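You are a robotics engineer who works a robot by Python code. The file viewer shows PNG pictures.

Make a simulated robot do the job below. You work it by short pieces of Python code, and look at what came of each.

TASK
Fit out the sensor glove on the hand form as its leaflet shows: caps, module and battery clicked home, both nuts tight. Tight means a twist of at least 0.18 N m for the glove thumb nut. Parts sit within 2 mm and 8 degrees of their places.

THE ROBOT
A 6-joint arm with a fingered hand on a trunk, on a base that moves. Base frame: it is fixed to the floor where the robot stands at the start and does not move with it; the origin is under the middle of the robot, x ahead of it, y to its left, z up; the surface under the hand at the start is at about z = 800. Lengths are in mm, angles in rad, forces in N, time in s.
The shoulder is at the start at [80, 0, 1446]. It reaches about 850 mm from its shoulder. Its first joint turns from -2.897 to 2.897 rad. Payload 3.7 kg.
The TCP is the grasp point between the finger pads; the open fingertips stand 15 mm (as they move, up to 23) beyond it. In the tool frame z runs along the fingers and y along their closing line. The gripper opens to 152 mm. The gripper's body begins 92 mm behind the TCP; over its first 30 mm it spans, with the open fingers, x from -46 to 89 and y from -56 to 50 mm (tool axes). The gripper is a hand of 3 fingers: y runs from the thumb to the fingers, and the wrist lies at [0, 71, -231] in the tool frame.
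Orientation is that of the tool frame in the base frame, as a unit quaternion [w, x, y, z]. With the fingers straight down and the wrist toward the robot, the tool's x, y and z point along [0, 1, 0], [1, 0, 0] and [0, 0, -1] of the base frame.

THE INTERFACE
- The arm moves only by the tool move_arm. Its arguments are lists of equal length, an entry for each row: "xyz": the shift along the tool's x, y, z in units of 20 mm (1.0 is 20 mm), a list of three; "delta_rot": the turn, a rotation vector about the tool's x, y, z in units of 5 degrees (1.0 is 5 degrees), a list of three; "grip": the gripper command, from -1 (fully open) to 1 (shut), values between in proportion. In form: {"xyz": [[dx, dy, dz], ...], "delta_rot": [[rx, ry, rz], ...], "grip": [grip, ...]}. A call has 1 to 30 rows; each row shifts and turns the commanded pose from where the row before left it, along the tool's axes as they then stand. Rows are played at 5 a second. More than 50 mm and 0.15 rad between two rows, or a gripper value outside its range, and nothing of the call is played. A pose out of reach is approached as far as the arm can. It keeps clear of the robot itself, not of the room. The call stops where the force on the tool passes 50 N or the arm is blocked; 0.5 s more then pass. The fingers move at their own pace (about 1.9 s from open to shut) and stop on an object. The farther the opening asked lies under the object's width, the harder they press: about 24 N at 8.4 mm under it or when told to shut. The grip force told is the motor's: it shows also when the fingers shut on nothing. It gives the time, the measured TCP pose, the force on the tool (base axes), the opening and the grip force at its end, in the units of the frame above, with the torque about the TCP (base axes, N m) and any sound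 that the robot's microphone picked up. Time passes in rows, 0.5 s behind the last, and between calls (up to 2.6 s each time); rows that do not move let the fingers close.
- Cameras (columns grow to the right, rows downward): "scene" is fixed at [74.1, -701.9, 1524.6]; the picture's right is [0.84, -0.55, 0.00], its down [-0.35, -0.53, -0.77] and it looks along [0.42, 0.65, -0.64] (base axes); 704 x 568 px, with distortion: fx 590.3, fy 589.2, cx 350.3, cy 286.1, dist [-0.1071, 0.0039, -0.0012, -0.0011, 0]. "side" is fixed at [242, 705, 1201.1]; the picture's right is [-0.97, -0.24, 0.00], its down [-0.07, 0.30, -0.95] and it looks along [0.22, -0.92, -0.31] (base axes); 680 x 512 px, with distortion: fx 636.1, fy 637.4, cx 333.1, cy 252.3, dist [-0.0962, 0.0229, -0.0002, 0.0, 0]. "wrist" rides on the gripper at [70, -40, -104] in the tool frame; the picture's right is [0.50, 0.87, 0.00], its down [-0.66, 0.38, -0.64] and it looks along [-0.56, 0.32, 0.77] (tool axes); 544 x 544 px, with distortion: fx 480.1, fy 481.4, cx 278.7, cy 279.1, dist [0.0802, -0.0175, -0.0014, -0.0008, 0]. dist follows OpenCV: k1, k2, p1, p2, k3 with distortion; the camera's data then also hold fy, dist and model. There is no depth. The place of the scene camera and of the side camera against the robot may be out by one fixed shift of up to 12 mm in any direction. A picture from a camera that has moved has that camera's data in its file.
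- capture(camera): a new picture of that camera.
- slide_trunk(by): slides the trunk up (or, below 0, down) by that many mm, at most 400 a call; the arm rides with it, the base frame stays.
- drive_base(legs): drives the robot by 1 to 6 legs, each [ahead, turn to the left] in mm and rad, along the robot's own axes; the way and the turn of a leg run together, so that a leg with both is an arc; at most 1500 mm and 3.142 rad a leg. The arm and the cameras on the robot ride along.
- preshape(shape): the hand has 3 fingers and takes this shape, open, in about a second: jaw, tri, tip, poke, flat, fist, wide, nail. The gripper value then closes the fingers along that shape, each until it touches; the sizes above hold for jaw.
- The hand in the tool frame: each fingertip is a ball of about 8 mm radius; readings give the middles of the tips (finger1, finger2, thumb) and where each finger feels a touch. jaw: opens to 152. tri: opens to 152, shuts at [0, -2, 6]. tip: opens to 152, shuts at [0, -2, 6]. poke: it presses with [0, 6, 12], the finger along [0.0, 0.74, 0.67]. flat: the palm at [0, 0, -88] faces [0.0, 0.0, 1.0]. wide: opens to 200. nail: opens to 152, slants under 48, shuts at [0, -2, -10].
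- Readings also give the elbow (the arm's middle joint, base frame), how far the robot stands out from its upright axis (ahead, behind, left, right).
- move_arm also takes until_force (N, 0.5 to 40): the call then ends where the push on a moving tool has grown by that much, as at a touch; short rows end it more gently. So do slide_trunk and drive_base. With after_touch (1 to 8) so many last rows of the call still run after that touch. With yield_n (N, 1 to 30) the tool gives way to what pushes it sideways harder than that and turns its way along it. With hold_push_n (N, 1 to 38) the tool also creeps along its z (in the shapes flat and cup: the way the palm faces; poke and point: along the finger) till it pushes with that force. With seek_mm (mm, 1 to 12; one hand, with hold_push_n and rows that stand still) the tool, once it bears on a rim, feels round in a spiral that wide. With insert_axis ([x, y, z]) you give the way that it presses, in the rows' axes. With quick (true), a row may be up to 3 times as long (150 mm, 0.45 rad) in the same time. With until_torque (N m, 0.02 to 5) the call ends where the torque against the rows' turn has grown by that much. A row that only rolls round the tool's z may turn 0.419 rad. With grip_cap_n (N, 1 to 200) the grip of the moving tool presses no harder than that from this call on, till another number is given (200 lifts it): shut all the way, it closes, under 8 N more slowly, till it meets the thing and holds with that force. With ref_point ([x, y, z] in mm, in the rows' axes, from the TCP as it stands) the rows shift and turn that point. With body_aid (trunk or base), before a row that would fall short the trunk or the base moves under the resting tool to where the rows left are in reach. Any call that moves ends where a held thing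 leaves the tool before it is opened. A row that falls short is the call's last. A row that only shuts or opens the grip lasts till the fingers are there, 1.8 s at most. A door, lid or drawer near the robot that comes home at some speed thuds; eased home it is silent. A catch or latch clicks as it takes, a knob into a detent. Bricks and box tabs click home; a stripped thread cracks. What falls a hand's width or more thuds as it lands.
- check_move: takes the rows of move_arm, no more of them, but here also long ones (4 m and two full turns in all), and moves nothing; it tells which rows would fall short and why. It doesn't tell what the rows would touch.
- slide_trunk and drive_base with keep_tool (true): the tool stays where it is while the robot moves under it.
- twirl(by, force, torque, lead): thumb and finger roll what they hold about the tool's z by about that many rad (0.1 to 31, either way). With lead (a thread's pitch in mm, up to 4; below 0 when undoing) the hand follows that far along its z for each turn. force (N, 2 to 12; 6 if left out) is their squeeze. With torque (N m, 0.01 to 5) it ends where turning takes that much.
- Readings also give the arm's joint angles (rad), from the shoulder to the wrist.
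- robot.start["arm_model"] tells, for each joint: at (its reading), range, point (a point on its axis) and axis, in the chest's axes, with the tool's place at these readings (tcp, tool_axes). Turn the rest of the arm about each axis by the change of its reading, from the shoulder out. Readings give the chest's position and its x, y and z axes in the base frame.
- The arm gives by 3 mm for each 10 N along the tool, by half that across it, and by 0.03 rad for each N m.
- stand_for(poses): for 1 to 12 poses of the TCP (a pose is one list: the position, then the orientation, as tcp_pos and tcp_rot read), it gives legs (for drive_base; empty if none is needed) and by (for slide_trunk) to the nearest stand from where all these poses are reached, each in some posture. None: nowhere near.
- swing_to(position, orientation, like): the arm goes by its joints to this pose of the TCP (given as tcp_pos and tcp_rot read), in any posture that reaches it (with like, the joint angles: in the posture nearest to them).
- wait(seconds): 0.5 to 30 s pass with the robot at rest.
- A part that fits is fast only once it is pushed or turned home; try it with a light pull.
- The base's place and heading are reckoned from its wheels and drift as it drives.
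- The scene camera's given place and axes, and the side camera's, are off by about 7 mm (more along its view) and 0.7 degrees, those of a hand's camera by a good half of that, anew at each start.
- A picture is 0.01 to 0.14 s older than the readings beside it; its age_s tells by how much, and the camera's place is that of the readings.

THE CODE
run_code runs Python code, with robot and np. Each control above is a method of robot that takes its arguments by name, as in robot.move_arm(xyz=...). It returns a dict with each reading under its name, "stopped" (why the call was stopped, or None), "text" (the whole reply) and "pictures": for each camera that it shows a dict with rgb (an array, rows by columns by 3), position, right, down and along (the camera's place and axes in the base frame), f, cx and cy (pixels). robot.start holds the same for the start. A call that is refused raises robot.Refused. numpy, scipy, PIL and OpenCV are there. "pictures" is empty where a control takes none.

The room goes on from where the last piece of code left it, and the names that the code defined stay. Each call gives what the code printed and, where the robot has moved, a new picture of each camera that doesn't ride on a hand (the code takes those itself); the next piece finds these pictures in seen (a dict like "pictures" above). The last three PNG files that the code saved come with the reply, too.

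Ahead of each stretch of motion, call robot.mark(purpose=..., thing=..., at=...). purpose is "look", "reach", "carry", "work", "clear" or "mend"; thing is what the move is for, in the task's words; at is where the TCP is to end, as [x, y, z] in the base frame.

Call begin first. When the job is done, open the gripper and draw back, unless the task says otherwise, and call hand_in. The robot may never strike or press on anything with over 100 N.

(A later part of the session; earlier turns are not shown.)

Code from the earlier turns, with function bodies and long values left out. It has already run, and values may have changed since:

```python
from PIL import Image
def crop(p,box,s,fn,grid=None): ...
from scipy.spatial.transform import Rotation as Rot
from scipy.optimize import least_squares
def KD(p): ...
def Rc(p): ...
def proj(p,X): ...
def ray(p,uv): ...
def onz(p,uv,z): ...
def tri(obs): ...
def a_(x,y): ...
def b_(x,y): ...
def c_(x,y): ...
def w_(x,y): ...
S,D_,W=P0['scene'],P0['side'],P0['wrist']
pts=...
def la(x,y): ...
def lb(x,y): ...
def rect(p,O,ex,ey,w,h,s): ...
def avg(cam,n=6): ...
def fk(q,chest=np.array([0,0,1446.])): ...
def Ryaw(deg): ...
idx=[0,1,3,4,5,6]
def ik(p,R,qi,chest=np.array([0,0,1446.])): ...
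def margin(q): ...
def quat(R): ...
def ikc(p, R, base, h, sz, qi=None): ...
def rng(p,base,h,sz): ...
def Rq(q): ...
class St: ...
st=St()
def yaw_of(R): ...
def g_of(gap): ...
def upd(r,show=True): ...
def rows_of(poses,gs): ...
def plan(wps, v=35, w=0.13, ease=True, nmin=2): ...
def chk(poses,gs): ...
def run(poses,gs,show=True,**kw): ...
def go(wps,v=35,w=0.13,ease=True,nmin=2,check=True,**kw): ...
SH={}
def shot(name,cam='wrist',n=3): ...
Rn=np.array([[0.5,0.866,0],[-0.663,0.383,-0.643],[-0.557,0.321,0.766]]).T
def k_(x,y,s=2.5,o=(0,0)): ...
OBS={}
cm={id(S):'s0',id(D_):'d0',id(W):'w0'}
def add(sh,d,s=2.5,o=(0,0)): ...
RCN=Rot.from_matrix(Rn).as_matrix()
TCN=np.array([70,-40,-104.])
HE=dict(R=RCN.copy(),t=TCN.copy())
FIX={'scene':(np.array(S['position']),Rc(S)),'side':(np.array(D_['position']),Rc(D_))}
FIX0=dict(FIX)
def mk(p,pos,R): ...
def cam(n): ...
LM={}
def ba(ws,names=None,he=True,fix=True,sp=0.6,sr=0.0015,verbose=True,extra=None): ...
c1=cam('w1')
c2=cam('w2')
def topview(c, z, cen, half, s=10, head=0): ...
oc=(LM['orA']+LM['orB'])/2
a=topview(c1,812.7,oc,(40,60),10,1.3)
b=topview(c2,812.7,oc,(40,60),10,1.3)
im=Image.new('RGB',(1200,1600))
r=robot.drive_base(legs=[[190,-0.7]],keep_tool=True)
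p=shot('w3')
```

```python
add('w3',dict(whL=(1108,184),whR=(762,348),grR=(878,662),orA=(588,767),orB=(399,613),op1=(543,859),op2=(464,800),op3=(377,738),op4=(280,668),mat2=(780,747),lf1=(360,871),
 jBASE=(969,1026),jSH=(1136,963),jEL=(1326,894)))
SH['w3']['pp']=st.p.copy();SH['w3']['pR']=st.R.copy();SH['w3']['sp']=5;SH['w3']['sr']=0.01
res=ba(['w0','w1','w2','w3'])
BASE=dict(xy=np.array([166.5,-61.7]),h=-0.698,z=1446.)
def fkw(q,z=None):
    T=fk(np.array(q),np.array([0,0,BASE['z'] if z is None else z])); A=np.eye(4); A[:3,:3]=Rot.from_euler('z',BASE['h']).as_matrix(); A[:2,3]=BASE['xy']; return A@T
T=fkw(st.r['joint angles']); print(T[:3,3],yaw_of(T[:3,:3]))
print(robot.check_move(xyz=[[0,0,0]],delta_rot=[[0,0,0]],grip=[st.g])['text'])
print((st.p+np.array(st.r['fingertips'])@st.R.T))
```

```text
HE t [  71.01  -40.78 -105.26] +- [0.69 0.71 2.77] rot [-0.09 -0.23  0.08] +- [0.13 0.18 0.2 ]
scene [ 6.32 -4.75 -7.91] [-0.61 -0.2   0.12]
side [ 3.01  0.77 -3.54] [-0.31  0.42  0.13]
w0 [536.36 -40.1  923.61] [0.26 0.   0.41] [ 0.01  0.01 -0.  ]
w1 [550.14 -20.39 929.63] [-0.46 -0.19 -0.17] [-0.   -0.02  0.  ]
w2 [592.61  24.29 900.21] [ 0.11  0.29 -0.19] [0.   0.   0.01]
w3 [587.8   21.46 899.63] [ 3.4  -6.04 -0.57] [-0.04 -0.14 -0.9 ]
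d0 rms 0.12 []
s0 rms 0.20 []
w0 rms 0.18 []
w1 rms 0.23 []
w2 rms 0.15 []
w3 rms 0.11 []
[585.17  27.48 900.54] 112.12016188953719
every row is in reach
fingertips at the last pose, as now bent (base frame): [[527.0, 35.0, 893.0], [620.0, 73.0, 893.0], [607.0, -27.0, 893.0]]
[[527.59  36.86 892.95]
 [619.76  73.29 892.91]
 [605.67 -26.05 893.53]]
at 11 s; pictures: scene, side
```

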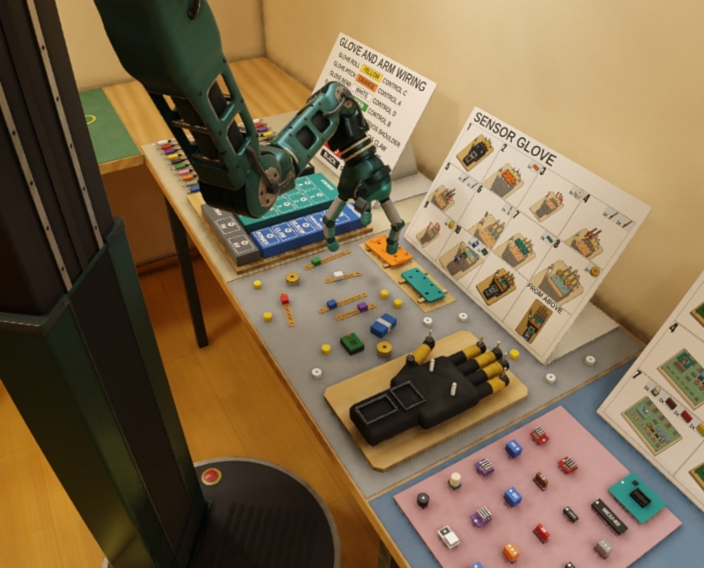

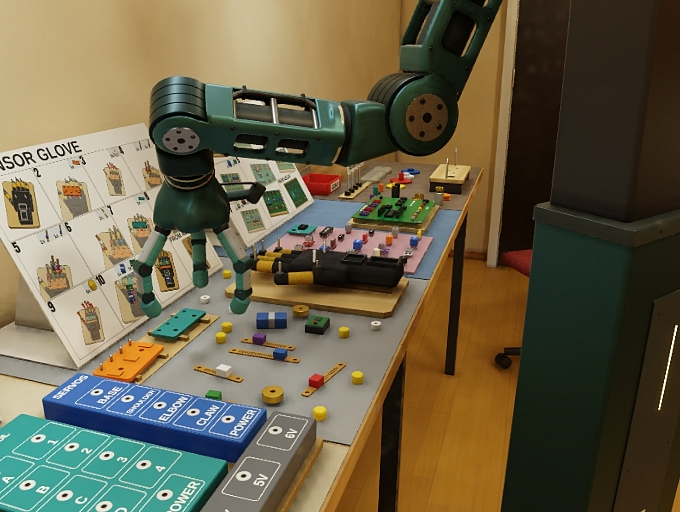

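```python
ODO=dict(pr=np.array([584.7,27.3,0]),pw=np.array([587.8,21.46,0]),th=np.radians(-0.92))
def oR(): return Rot.from_euler('z',ODO['th']).as_matrix()
def o2w(p): return oR()@(np.array(p,float)-ODO['pr'])+ODO['pw']
def w2o(p): return oR().T@(np.array(p,float)-ODO['pw'])+ODO['pr']
LOG=[]
def upd(r,show=True):
    st.r=r; BASE['z']=r['chest position'][2]
    T=fkw(r['joint angles'])
    st.rp=o2w(r['tcp_pos']); st.fp=o2w(T[:3,3]+np.array(BASE.get('off',[0,0,0]))); st.p=0.5*(st.rp+st.fp); st.R=oR()@Rq(r['tcp_rot'])
    LOG.append((r['time'],st.rp.copy(),st.fp.copy(),st.cp.copy()))
    if show:
        tilt=Rot.from_matrix(st.R@Ryaw(yaw_of(st.R)).T).as_rotvec()
        print('t',r['time'],'p',st.p,'yaw %.2f'%yaw_of(st.R),'tilt',np.degrees(tilt[:2]),'| rd-cmd',st.rp-st.cp,'fk-cmd',st.fp-st.cp,'dR',np.degrees(Rot.from_matrix(st.R@st.cR.T).as_rotvec()))
        print('   F',r['force'],'M',r['moment'],'gap',r['finger_gap'],'ff',r['finger_force'],'stop',r['stopped'],'q',r['joint angles'],'trunk',r['chest position'][2])
        print('   tips',r['fingertips'])
        known=('time','tcp_pos','tcp_rot','force:','moment','finger_gap','finger_force','shape','fingertips','joint angles','elbow','trunk travel','robot x','stands out','chest ','joints allow')
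        for l in r['text'].split('\n'):
            if not l.startswith(known): print('   >>',l)
    return r
def shot(name,cam='wrist',n=3):
    p=avg(cam,n); p['tp']=st.p.copy(); p['tR']=st.R.copy(); p['cp']=st.cp.copy(); p['cR']=st.cR.copy(); p['tips']=np.array(st.r['fingertips']); p['cam']=cam
    p['pp']=st.p.copy(); p['pR']=st.R.copy(); p['sp']=1.0; p['sr']=0.002
    SH[name]=p; return p
def mark(purpose,thing,at): robot.mark(purpose=purpose,thing=thing,at=[float(round(a,1)) for a in w2o(at)])
def trunk(by,**kw):
    r=robot.slide_trunk(by=by,**kw)
    if not kw.get('keep_tool'): st.cp=st.cp+np.array([0,0,by])
    return upd(r)
st.cp=SH['w3']['ep'].copy(); st.cR=Ryaw(111.2)
upd(st.r)
def ikw(p,R,sz=None,qi=None):
    return ikc(w2o(p),oR().T@R,BASE['xy'],BASE['h'],BASE['z'] if sz is None else sz,qi)
G=np.array([686.4,56.4,819]); RG=Ryaw(121.3)
for sz in (1446,1420,1400): 
    for p_,R_ in [(G,RG),(G+[0,0,30],RG),((610,-110,920),Ryaw(120)),((530,-299,915),Ryaw(118)),((530,-299,865),Ryaw(118))]:
        q,e=ikw(p_,R_,sz); print(sz,p_,q[idx],round(e,3),round(margin(q),2))
ps,gs=plan([(G+[0,0,30],RG,-0.2),(G,RG,-0.2)])
print(chk(ps,gs))
```

```text
t 11.4 p [587.89  21.65 900.22] yaw 111.23 tilt [-0.09 -0.13] | rd-cmd [-0.3   0.2   0.57] fk-cmd [0.47 0.17 0.61] dR [-0.09 -0.13  0.03]
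   F [0.5, -0.3, 0.1] M [0.04, -0.03, -0.01] gap 99.8 ff 0.1 stop None q [-1.257, 0.271, 0.0, 1.449, -0.71, -1.794, -1.534] trunk 1445.7
   tips [[49.1, 30.1, 7.1], [-50.0, 29.1, 7.3], [0.5, -57.6, 6.8]]
1446 [686.4  56.4 819. ] [-1.21  0.77  0.24 -0.8  -1.08 -1.2 ] 0.056 0.2
1446 [686.4  56.4 849. ] [-1.21  0.72  0.45 -0.75 -1.24 -1.34] 0.0 0.41
1446 (610, -110, 920) [-0.9   0.16  1.67 -0.65 -1.57 -2.  ] 0.0 0.44
1446 (530, -299, 915) [-0.28 -0.    1.86 -0.42 -1.3  -2.49] 0.0 0.51
1446 (530, -299, 865) [-0.28 -0.01  1.68 -0.45 -1.12 -2.41] 0.0 0.59
1420 [686.4  56.4 819. ] [-1.21  0.76  0.35 -0.76 -1.2  -1.3 ] 0.0 0.32
1420 [686.4  56.4 849. ] [-1.21  0.63  0.74 -0.71 -1.39 -1.48] 0.0 0.62
1420 (610, -110, 920) [-0.9   0.18  1.76 -0.65 -1.64 -2.06] 0.0 0.36
1420 (530, -299, 915) [-0.28  0.01  1.94 -0.41 -1.39 -2.53] 0.0 0.47
1420 (530, -299, 865) [-0.28 -0.01  1.78 -0.43 -1.21 -2.45] 0.0 0.55
1400 [686.4  56.4 819. ] [-1.21  0.66  0.65 -0.72 -1.34 -1.44] 0.0 0.62
1400 [686.4  56.4 849. ] [-1.21  0.6   0.87 -0.7  -1.47 -1.55] 0.0 0.54
1400 (610, -110, 920) [-0.9   0.19  1.81 -0.66 -1.7  -2.1 ] 0.0 0.31
1400 (530, -299, 915) [-0.28  0.03  2.   -0.4  -1.46 -2.56] 0.0 0.44
1400 (530, -299, 865) [-0.28 -0.    1.85 -0.42 -1.28 -2.49] 0.0 0.51
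would fall short: row 6, 7 (row 6: the arm is stretched; short by 11.0 mm and 0.0 rad; the last pose is in reach with the trunk moved by -100.0 mm; with body_aid the robot looks for a place from which the rows are in reach)
fingertips at the last pose, as now bent (base frame): [[625.0, 61.0, 812.0], [710.0, 115.0, 812.0], [714.0, 14.0, 813.0]]
at 11 s; pictures: scene, side
```

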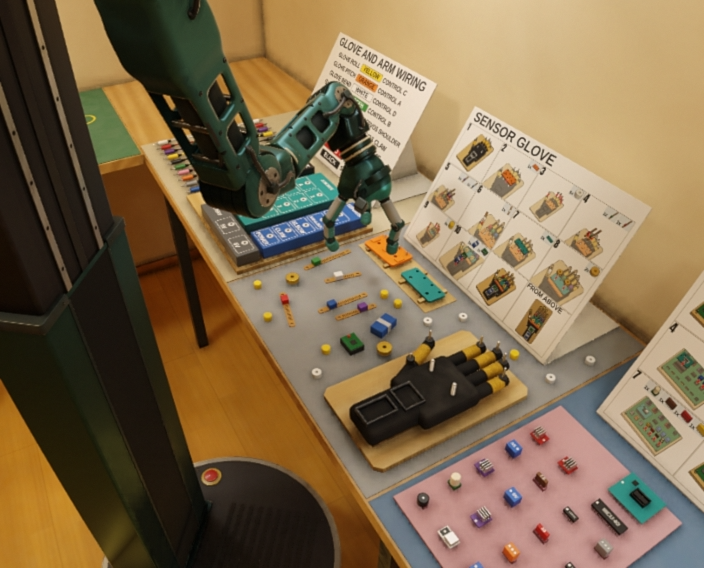

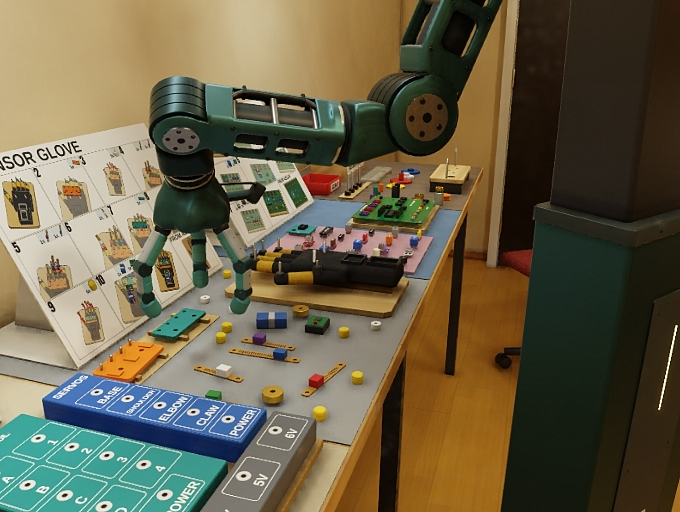

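```python
mark('reach','orange base plate',G)
trunk(-45)
go([(G+[0,0,22],RG,-0.2)],v=30)
p=shot('w4'); shot('s4','scene'); shot('d4','side')
crop(p,(0,0,544,544),2.5,'w.png',50)
c=cam('w4')
topview(c,812.7,oc,(50,65),10,1.3).save('a.png')
```

```text
t 12.5 p [588.25  22.19 854.77] yaw 111.23 tilt [-0.09 -0.13] | rd-cmd [0.42 1.29 0.17] fk-cmd [0.47 0.17 0.11] dR [-0.09 -0.13  0.03]
   F [-0.5, 0.0, -0.4] M [0.01, 0.0, -0.02] gap 99.9 ff 0.1 stop None q [-1.257, 0.271, 0.0, 1.449, -0.71, -1.794, -1.534] trunk 1400.2
   tips [[49.1, 30.1, 7.1], [-50.0, 29.1, 7.3], [0.5, -57.6, 6.8]]
t 14.1 p [685.47  55.74 841.04] yaw 121.02 tilt [ 0.14 -0.08] | rd-cmd [-1.34 -0.8  -0.2 ] fk-cmd [-0.52 -0.52  0.28] dR [ 0.14 -0.08 -0.28]
   F [-0.4, 0.6, 0.0] M [-0.01, 0.01, 0.01] gap 91.4 ff 0.1 stop None q [-1.213, 0.606, 0.0, 0.838, -0.703, -1.443, -1.52] trunk 1400.2
   tips [[46.4, 27.3, 6.1], [-46.6, 27.1, 5.5], [-0.2, -54.3, 5.4]]
at 14 s; pictures: scene, side, w.png, a.png
```

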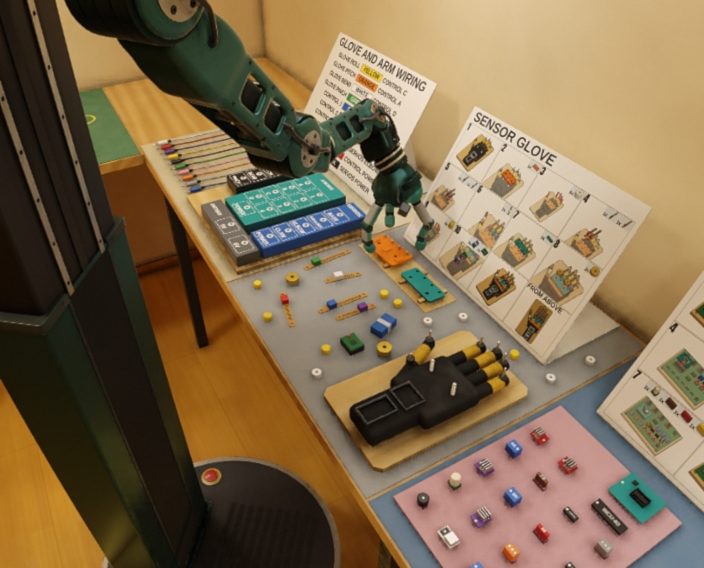

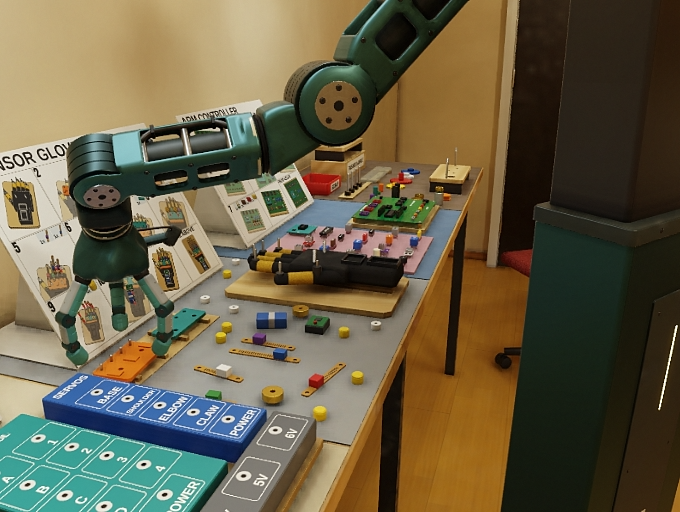

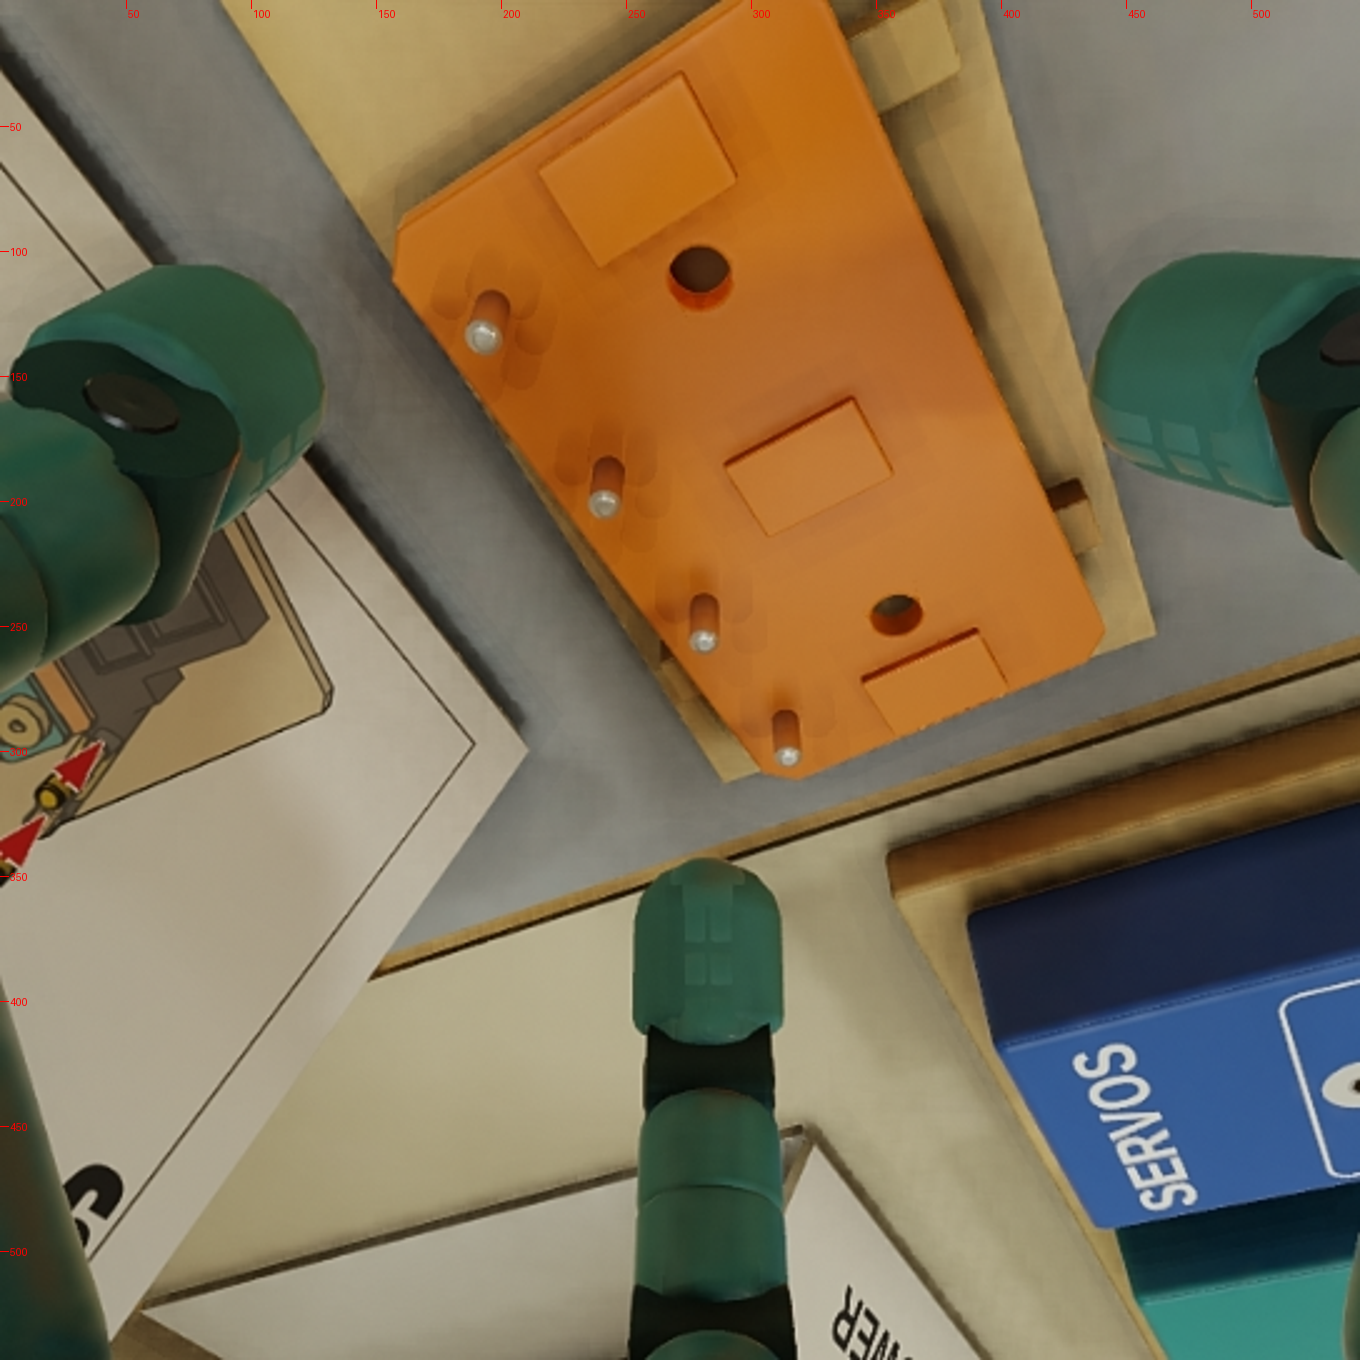

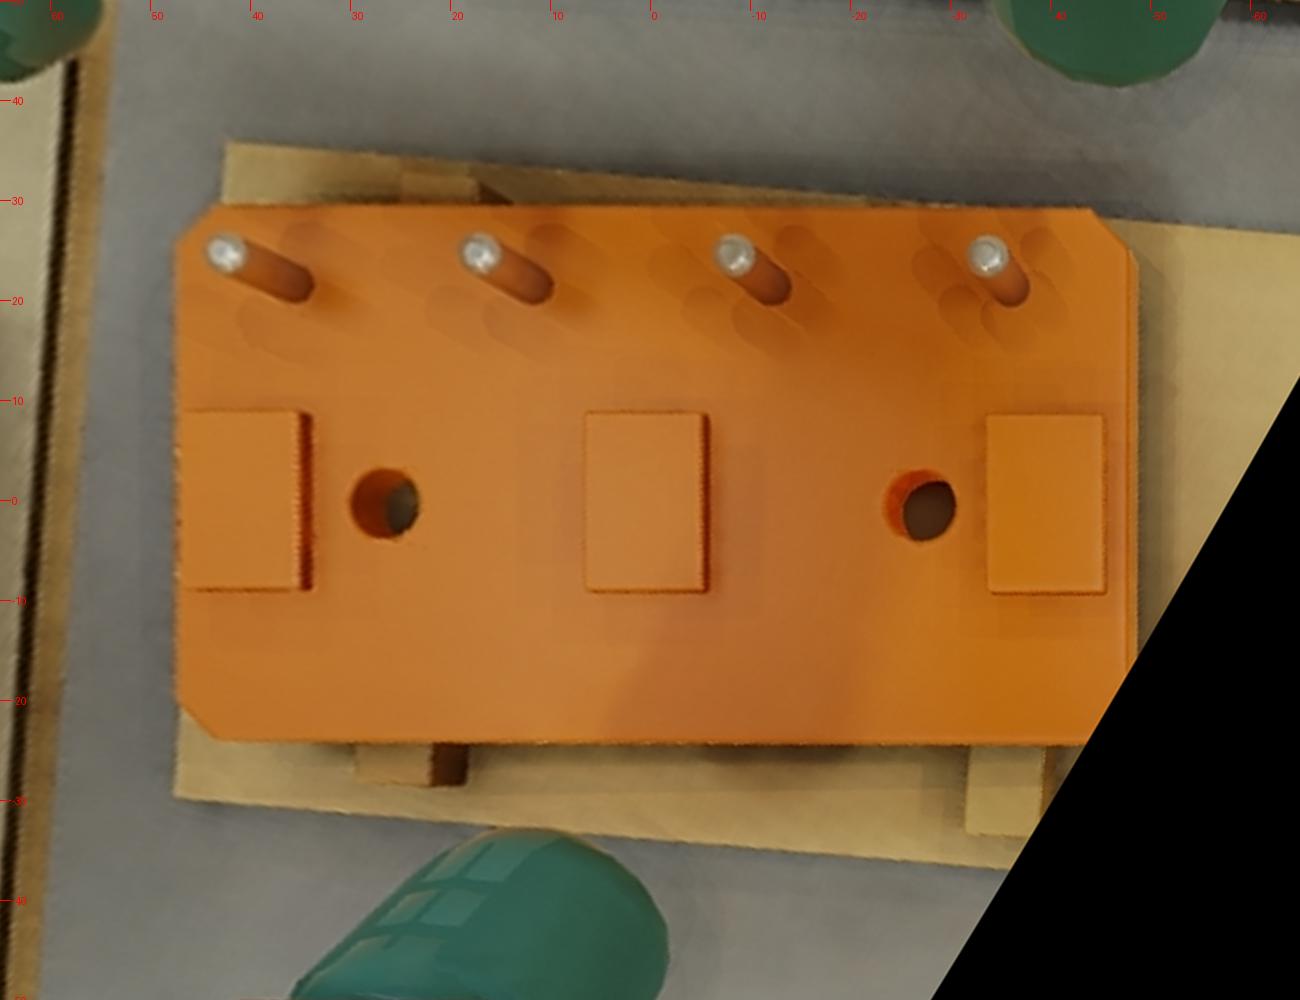

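```python
add('w4',dict(orA=(896,615),orB=(700,277),op1=(789,756),op2=(704,640),op3=(603,504),op4=(483,338),mat2=(1156,634),lf1=(475,743)))
res=ba(['w0','w1','w2','w3','w4'])
from PIL import ImageDraw
def overlay(n,box,s,circles=(),pts_=(),balls=(),lines=(),fn='a.png',c=None):
    c=c or cam(n); im=Image.fromarray(SH[n]['rgb']).crop(box).resize((int((box[2]-box[0])*s),int((box[3]-box[1])*s)),Image.BICUBIC); d=ImageDraw.Draw(im)
    tf=lambda uv:[tuple(x) for x in ((uv+0.5-np.array(box[:2]))*s)]
    a=np.linspace(0,2*np.pi,60)
    for X,r in circles: d.line(tf(proj(c,np.array(X)+r*np.c_[np.cos(a),np.sin(a),0*a])),fill=(255,0,255))
    for X,r in balls:
        v=np.array(X)-c['position']; v/=np.linalg.norm(v); e1=np.cross(v,[0,0,1]); e1/=np.linalg.norm(e1); e2=np.cross(v,e1)
        d.line(tf(proj(c,np.array(X)+r*(np.outer(np.cos(a),e1)+np.outer(np.sin(a),e2)))),fill=(255,0,0))
    for L in lines: d.line(tf(proj(c,np.array(L))),fill=(0,255,255))
    for X in pts_:
        x,y=tf(proj(c,X))[0]; d.line([(x-6,y),(x+6,y)],fill=(255,0,0)); d.line([(x,y-6),(x,y+6)],fill=(255,0,0))
    if fn: im.save(fn)
    return im
p=SH['w4']; r_=53.8
tips=np.array([[r_*.866,r_*.5,6],[-r_*.866,r_*.5,6],[0,-r_,6]])@p['eR'].T+p['ep']
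overlay('w4',(0,80,544,460),3,balls=[(t,8) for t in tips],fn='a.png')
overlay('d4',(40,270,200,390),8,balls=[(t,8) for t in tips],fn='b.png')
```

```text
HE t [  71.03  -40.71 -105.15] +- [0.65 0.68 2.76] rot [-0.07 -0.26  0.05] +- [0.12 0.17 0.19]
scene [ 6.3  -4.95 -7.03] [-0.63 -0.17  0.11]
side [ 3.11  1.61 -3.42] [-0.33  0.48  0.12]
w0 [536.36 -40.1  923.67] [ 0.26 -0.    0.47] [ 0.    0.01 -0.01]
w1 [550.14 -20.38 929.58] [-0.46 -0.18 -0.22] [-0.   -0.01 -0.02]
w2 [592.59  24.26 900.08] [ 0.09  0.26 -0.32] [ 0.01  0.04 -0.02]
w3 [587.85  21.43 899.55] [ 3.45 -6.07 -0.65] [-0.05 -0.06 -0.92]
w4 [685.52  55.83 841.4 ] [0.06 0.09 0.36] [-0.   -0.08  0.09]
d0 rms 0.14 []
s0 rms 0.20 []
w0 rms 0.18 []
w1 rms 0.24 []
w2 rms 0.14 []
w3 rms 0.11 []
w4 rms 0.14 []
at 14 s; pictures: a.png, b.png
```

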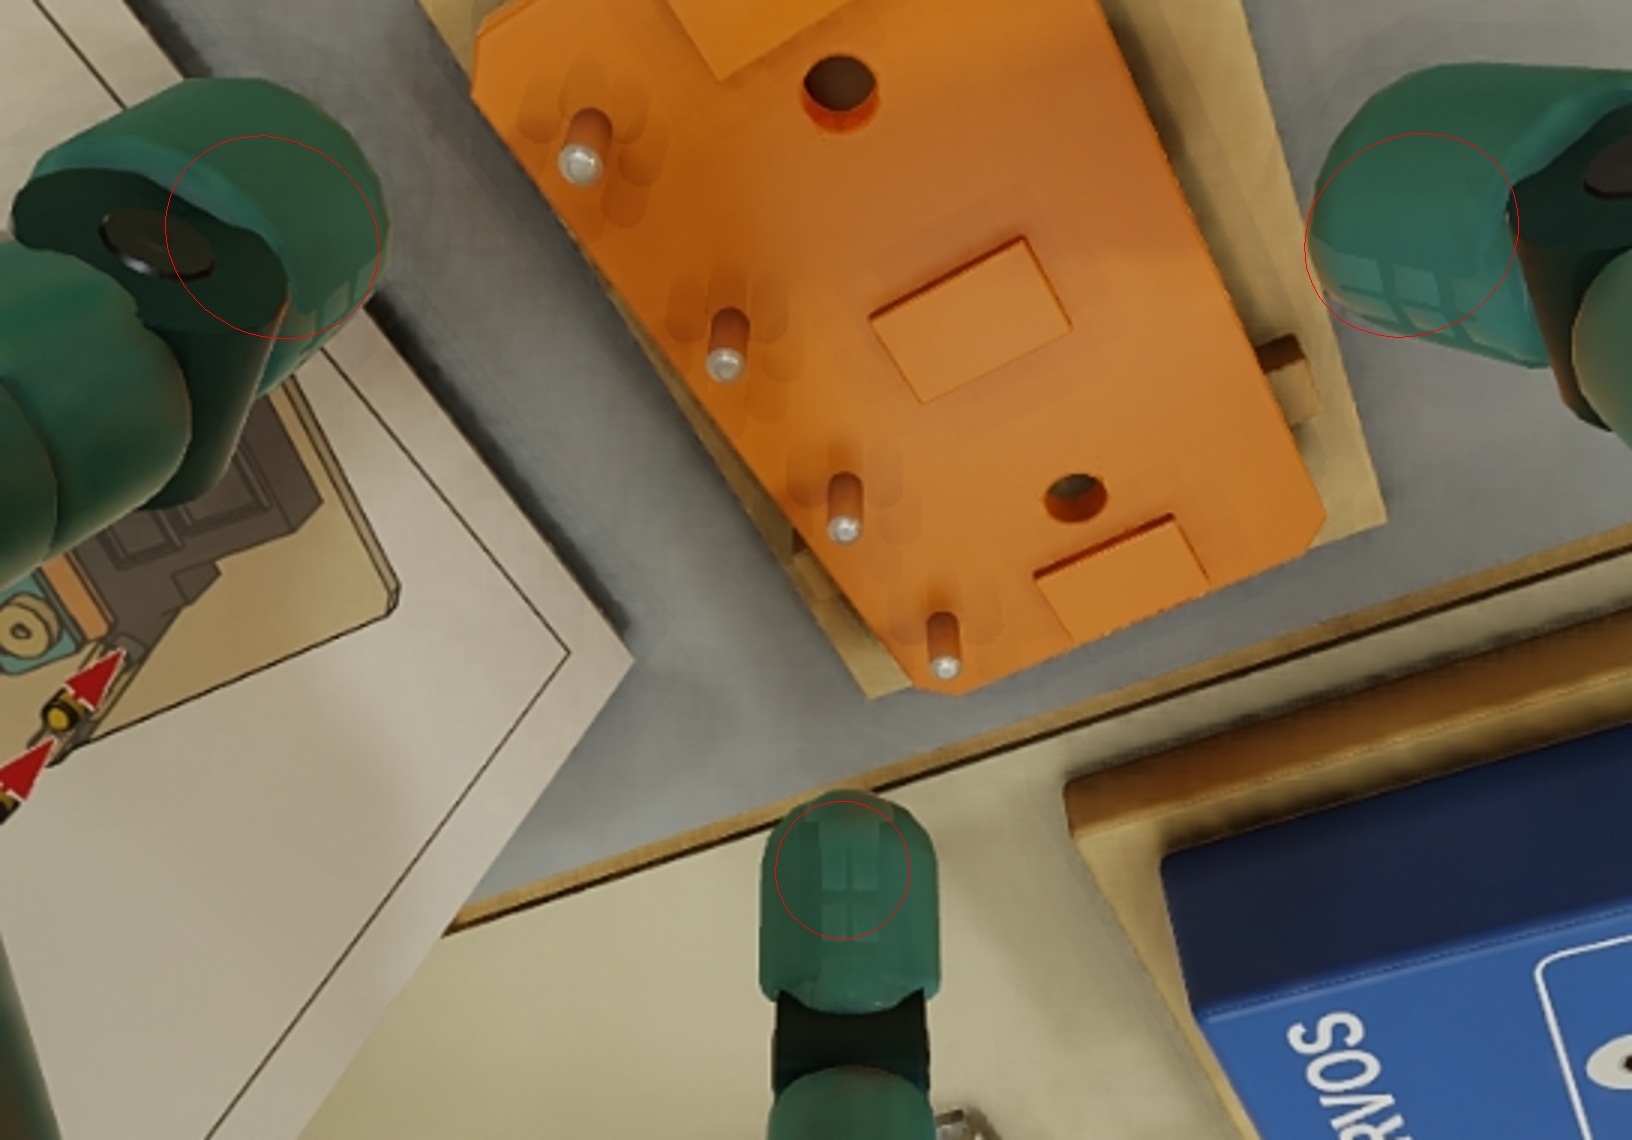

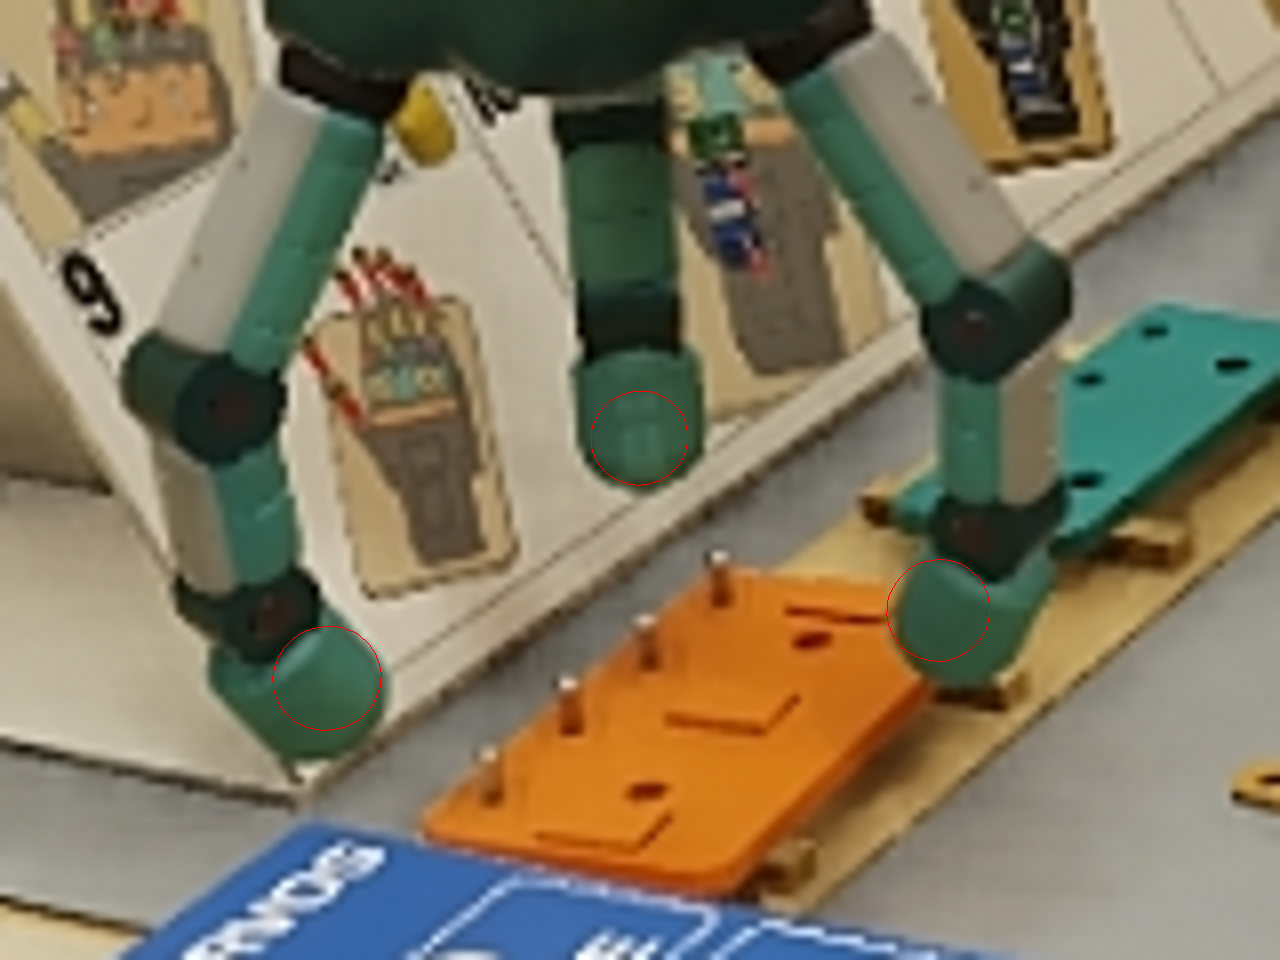

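```python
def resync():
    st.cp=st.p.copy()
def down_rows(zs,xy=None,R=None):
    xy=st.cp[:2] if xy is None else np.array(xy); R=st.cR if R is None else R
    return [(np.r_[xy,z],R) for z in zs]
st.cp=st.cp+np.array([-0.5,-0.4,0.2])
zs=[836,830,825,822,820.5,819,817.5,816,814.5,813]
ps=down_rows(zs,xy=(686.0,56.4)); ps.append((ps[-1][0]+[0,0,1.0],st.cR))
r=run(ps,[st.g]*len(ps),until_force=3,after_touch=1)
print(r['text'])
p=shot('w5'); shot('d5','side')
crop(p,(0,0,544,544),2.5,'w.png',50)
```

```text
t 16.8 p [687.08  56.76 818.57] yaw 121.49 tilt [ 0.03 -0.11] | rd-cmd [0.08 0.19 4.3 ] fk-cmd [2.08 0.54 4.83] dR [ 0.03 -0.11  0.19]
   F [0.5, 0.4, -0.2] M [-0.01, -0.03, -0.01] gap 91.8 ff 0.1 stop None q [-1.213, 0.658, 0.0, 0.648, -0.721, -1.333, -1.431] trunk 1400.2
   tips [[46.4, 27.3, 6.1], [-46.6, 27.1, 5.5], [-0.2, -54.3, 5.4]]
   >> a touch in row 9; it went on from row 11
   !! resync
time: 16.8
tcp_pos: [682.4, 64.0, 818.3]
tcp_rot: [0.001, -0.279, 0.96, 0.0]
force: [0.5, 0.4, -0.2]
moment: [-0.01, -0.03, -0.01]
finger_gap: 91.8
finger_force: 0.1
shape: jaw
fingertips: [[46.4, 27.3, 6.1], [-46.6, 27.1, 5.5], [-0.2, -54.3, 5.4]]
joint angles: [-1.213, 0.658, 0.0, 0.648, -0.721, -1.333, -1.431]
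elbow: [430.7, 3.8, 1151.9]
joints allow a turn about the tool's z of: [0.175, -1.222]
a touch in row 9; it went on from row 11
trunk travel left (down, up): [-761.0, 79.0]
robot x, y, heading: [164.8, -61.5, -0.695]
stands out: [398.0, 268.0, 511.0, 304.0]
chest position: [167.1, -62.3, 1400.2]
chest axes: [[0.7667, -0.642, 0.0], [0.642, 0.7667, -0.0001], [0.0001, 0.0001, 1.0]]
at 17 s; pictures: scene, side, w.png
```

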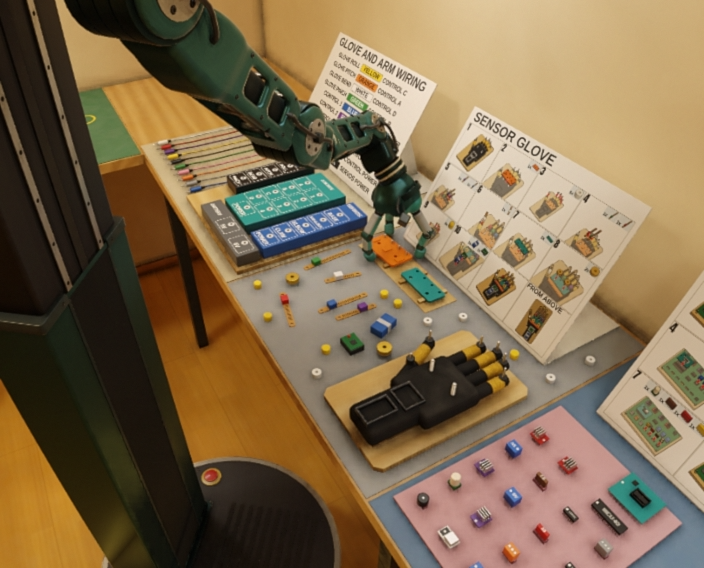

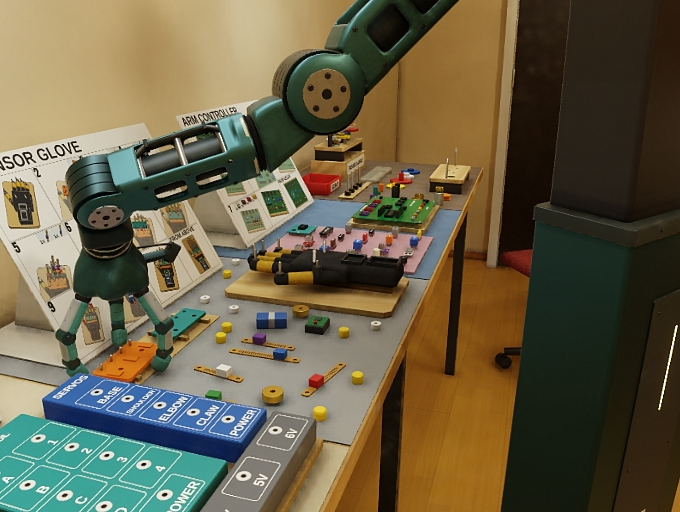

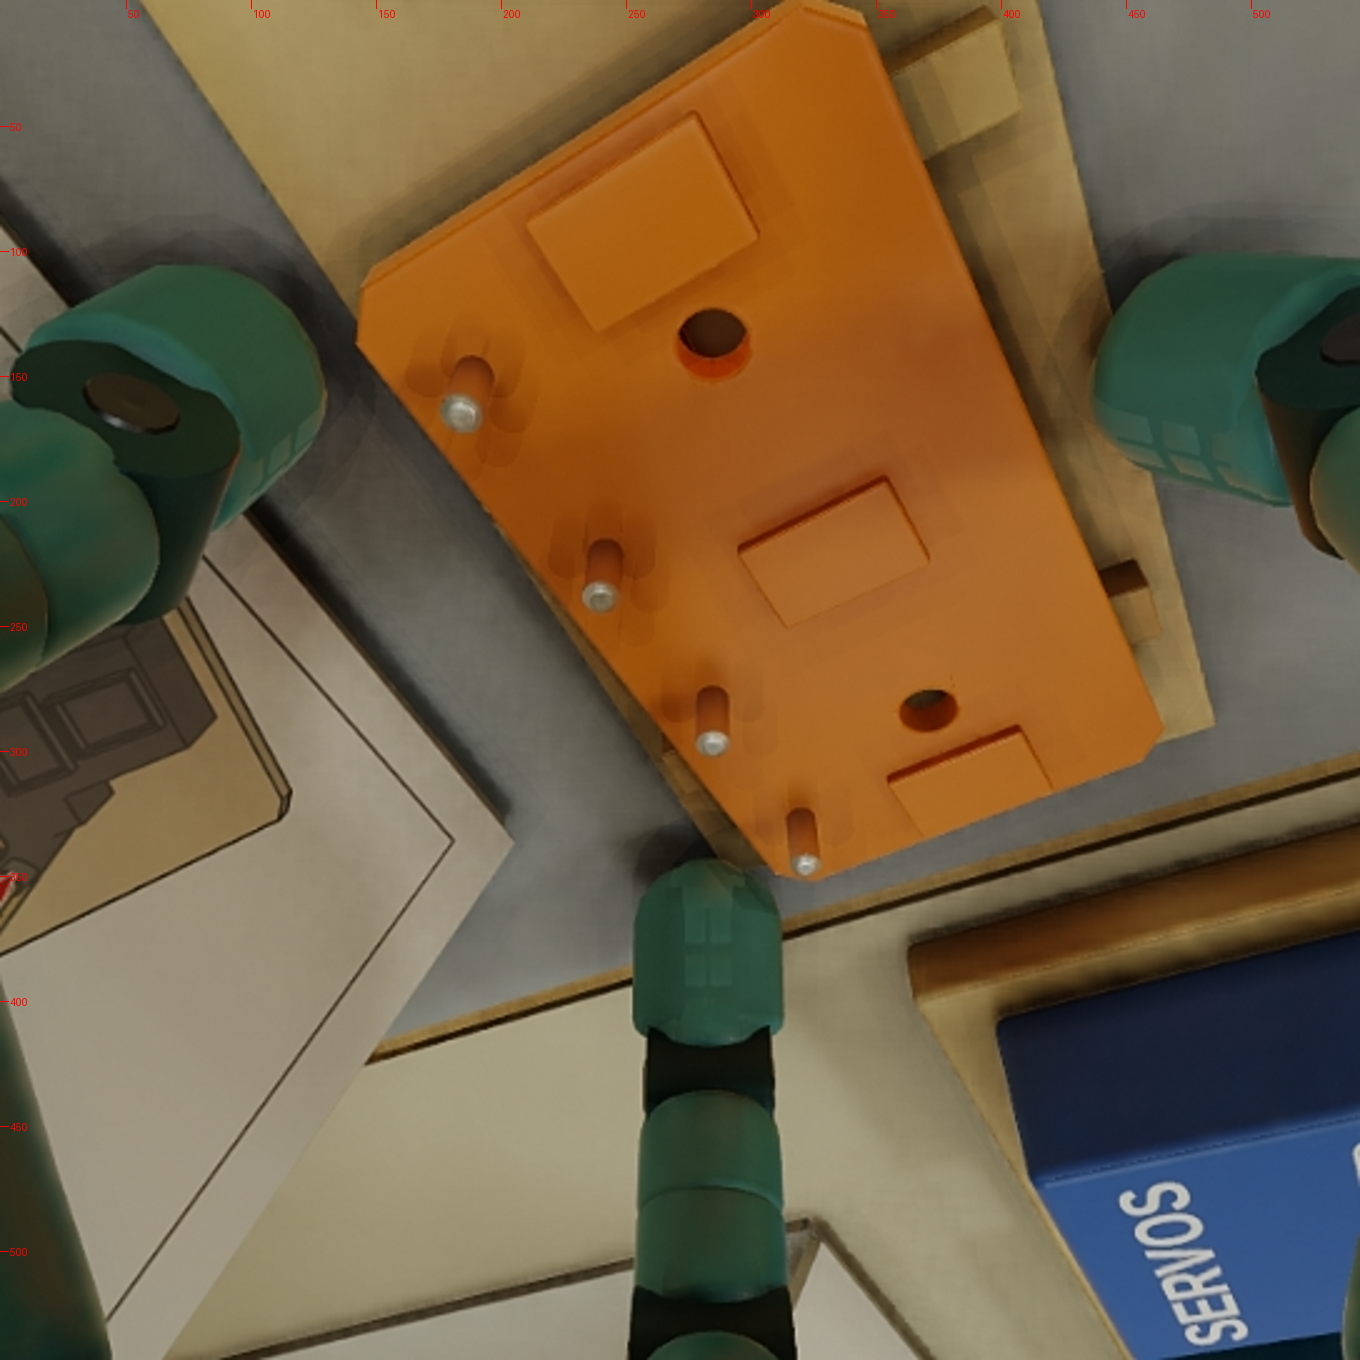

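```python
add('w5',dict(orA=(929,709),orB=(714,344),op1=(806,864),op2=(713,742),op3=(600,596),op4=(461,413),mat2=(1215,726),lf1=(454,841)))
def pnp(n,names=None,sp=None,sr=None,verbose=True,L=None,sig=0.3):
    L=L or LM; p=SH[n]; names=[k for k in (names or OBS) if n in OBS[k] and k in L]
    X=np.array([L[k] for k in names]); U=np.array([OBS[k][n] for k in names])
    def f(x):
        p['ep']=p['pp']+x[:3]; p['eR']=Rot.from_rotvec(x[3:]/200).as_matrix()@p['pR']
        e=(proj(cam(n),X)-U).ravel()/sig
        return np.r_[np.sign(e)*np.sqrt(8*(np.sqrt(1+e*e/4)-1)),x[:3]/(sp or p['sp']),x[3:]/200/(sr or p['sr'])]
    r=least_squares(f,np.zeros(6),method='lm'); f(r.x)
    e=proj(cam(n),X)-U
    if verbose: print(n,'pose',p['ep'],'yaw %.2f'%yaw_of(p['eR']),'d',r.x[:3],np.degrees(r.x[3:]/200),'| ep-cmd',p['ep']-p['cp'],'rms %.2f'%np.sqrt((e**2).mean()),[(k,e[j].round(1).tolist()) for j,k in enumerate(names) if np.linalg.norm(e[j])>0.9])
    return p['ep'],p['eR']
ep,eR=pnp('w5')
st.cp=ep.copy()
mark('reach','orange base plate',[686,56.4,818])
ps=[(np.array([686.0,56.4,818.0]),st.cR)]*2
r=run(ps,[st.g,1.0],grip_cap_n=12)
p=shot('w6'); shot('d6','side')
crop(p,(0,0,544,544),2.5,'w.png',50)
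```

```text
w5 pose [687.67  57.36 818.93] yaw 121.60 d [0.59 0.59 0.37] [ 0.01 -0.14  0.11] | ep-cmd [0.59 0.59 0.37] rms 0.29 []
t 18.3 p [686.64  54.82 817.62] yaw 121.49 tilt [ 0.17 -0.19] | rd-cmd [ 0.94 -2.03 -0.1 ] fk-cmd [ 0.34 -1.13 -0.66] dR [ 0.17 -0.19  0.19]
   F [-0.4, 0.3, 1.9] M [0.02, 0.06, 0.01] gap 73.3 ff 0.0 stop None q [-1.211, 0.649, 0.0, 0.66, -0.719, -1.335, -1.436] trunk 1400.2
   tips [[43.5, 25.0, 6.0], [-36.9, 20.4, 6.2], [-0.2, -44.1, 6.0]]
   >> touch: [[44.7, 22.5, 15.9], [-36.6, 22.5, 14.8], -]
at 18 s; pictures: scene, side, w.png
```

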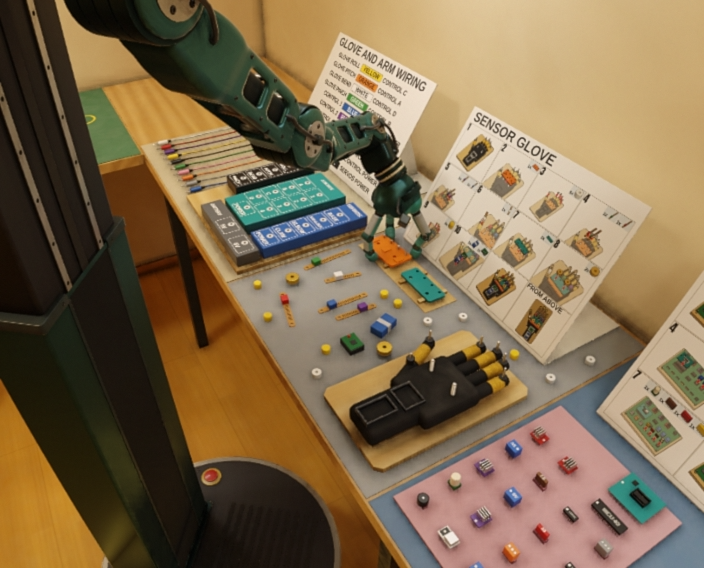

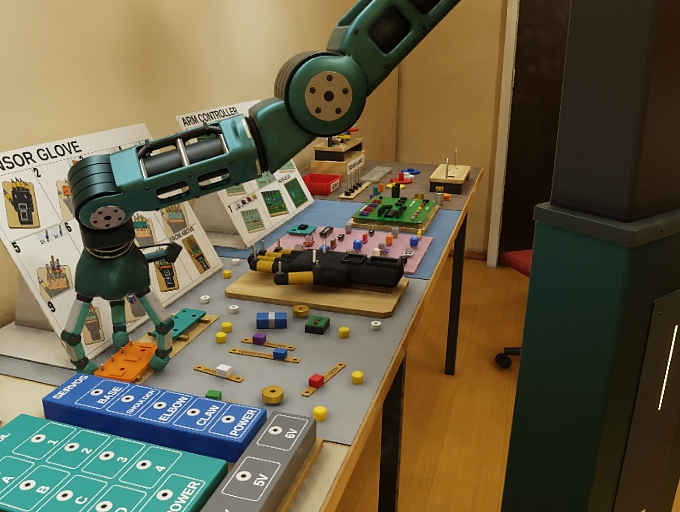

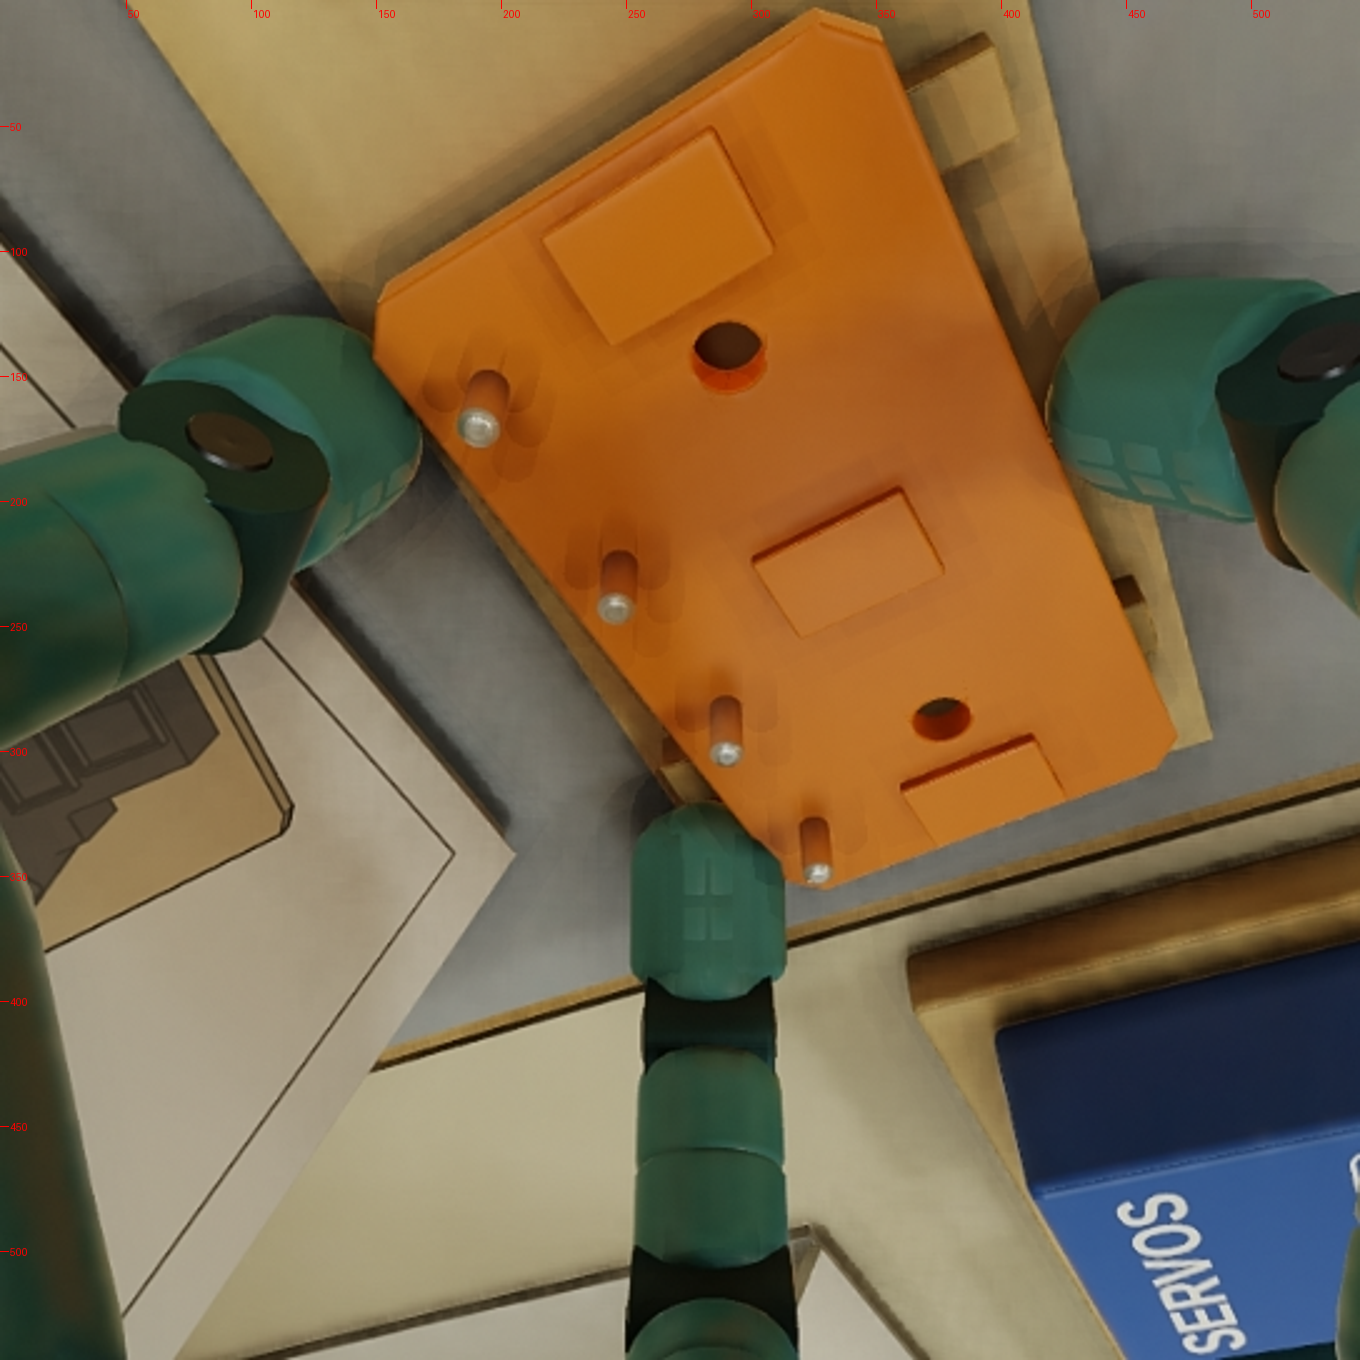

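```python
r=upd(robot.wait(seconds=0.5)); 
p=shot('w7'); shot('d7','side')
crop(p,(0,0,544,544),2.5,'w.png',50)
crop(SH['d7'],(40,290,200,400),8,'b.png')
```

```text
t 18.9 p [686.79  55.89 817.25] yaw 121.60 tilt [ 0.14 -0.08] | rd-cmd [ 0.47 -0.42 -1.3 ] fk-cmd [ 1.12 -0.61 -0.21] dR [ 0.14 -0.08  0.3 ]
   F [2.2, 2.0, 0.0] M [0.03, -0.04, 0.05] gap 68.2 ff 6.5 stop None q [-1.211, 0.651, 0.0, 0.658, -0.719, -1.333, -1.436] trunk 1400.2
   tips [[40.7, 23.8, 6.5], [-33.0, 19.1, 6.2], [-0.3, -39.6, 5.7]]
   >> mean force: [0.56, 1.55, 1.37]
   >> touch: [[35.1, 20.5, 6.0], [-30.3, 19.0, 8.3], [6.3, -36.9, 6.9]]
at 19 s; pictures: scene, side, w.png, b.png
```

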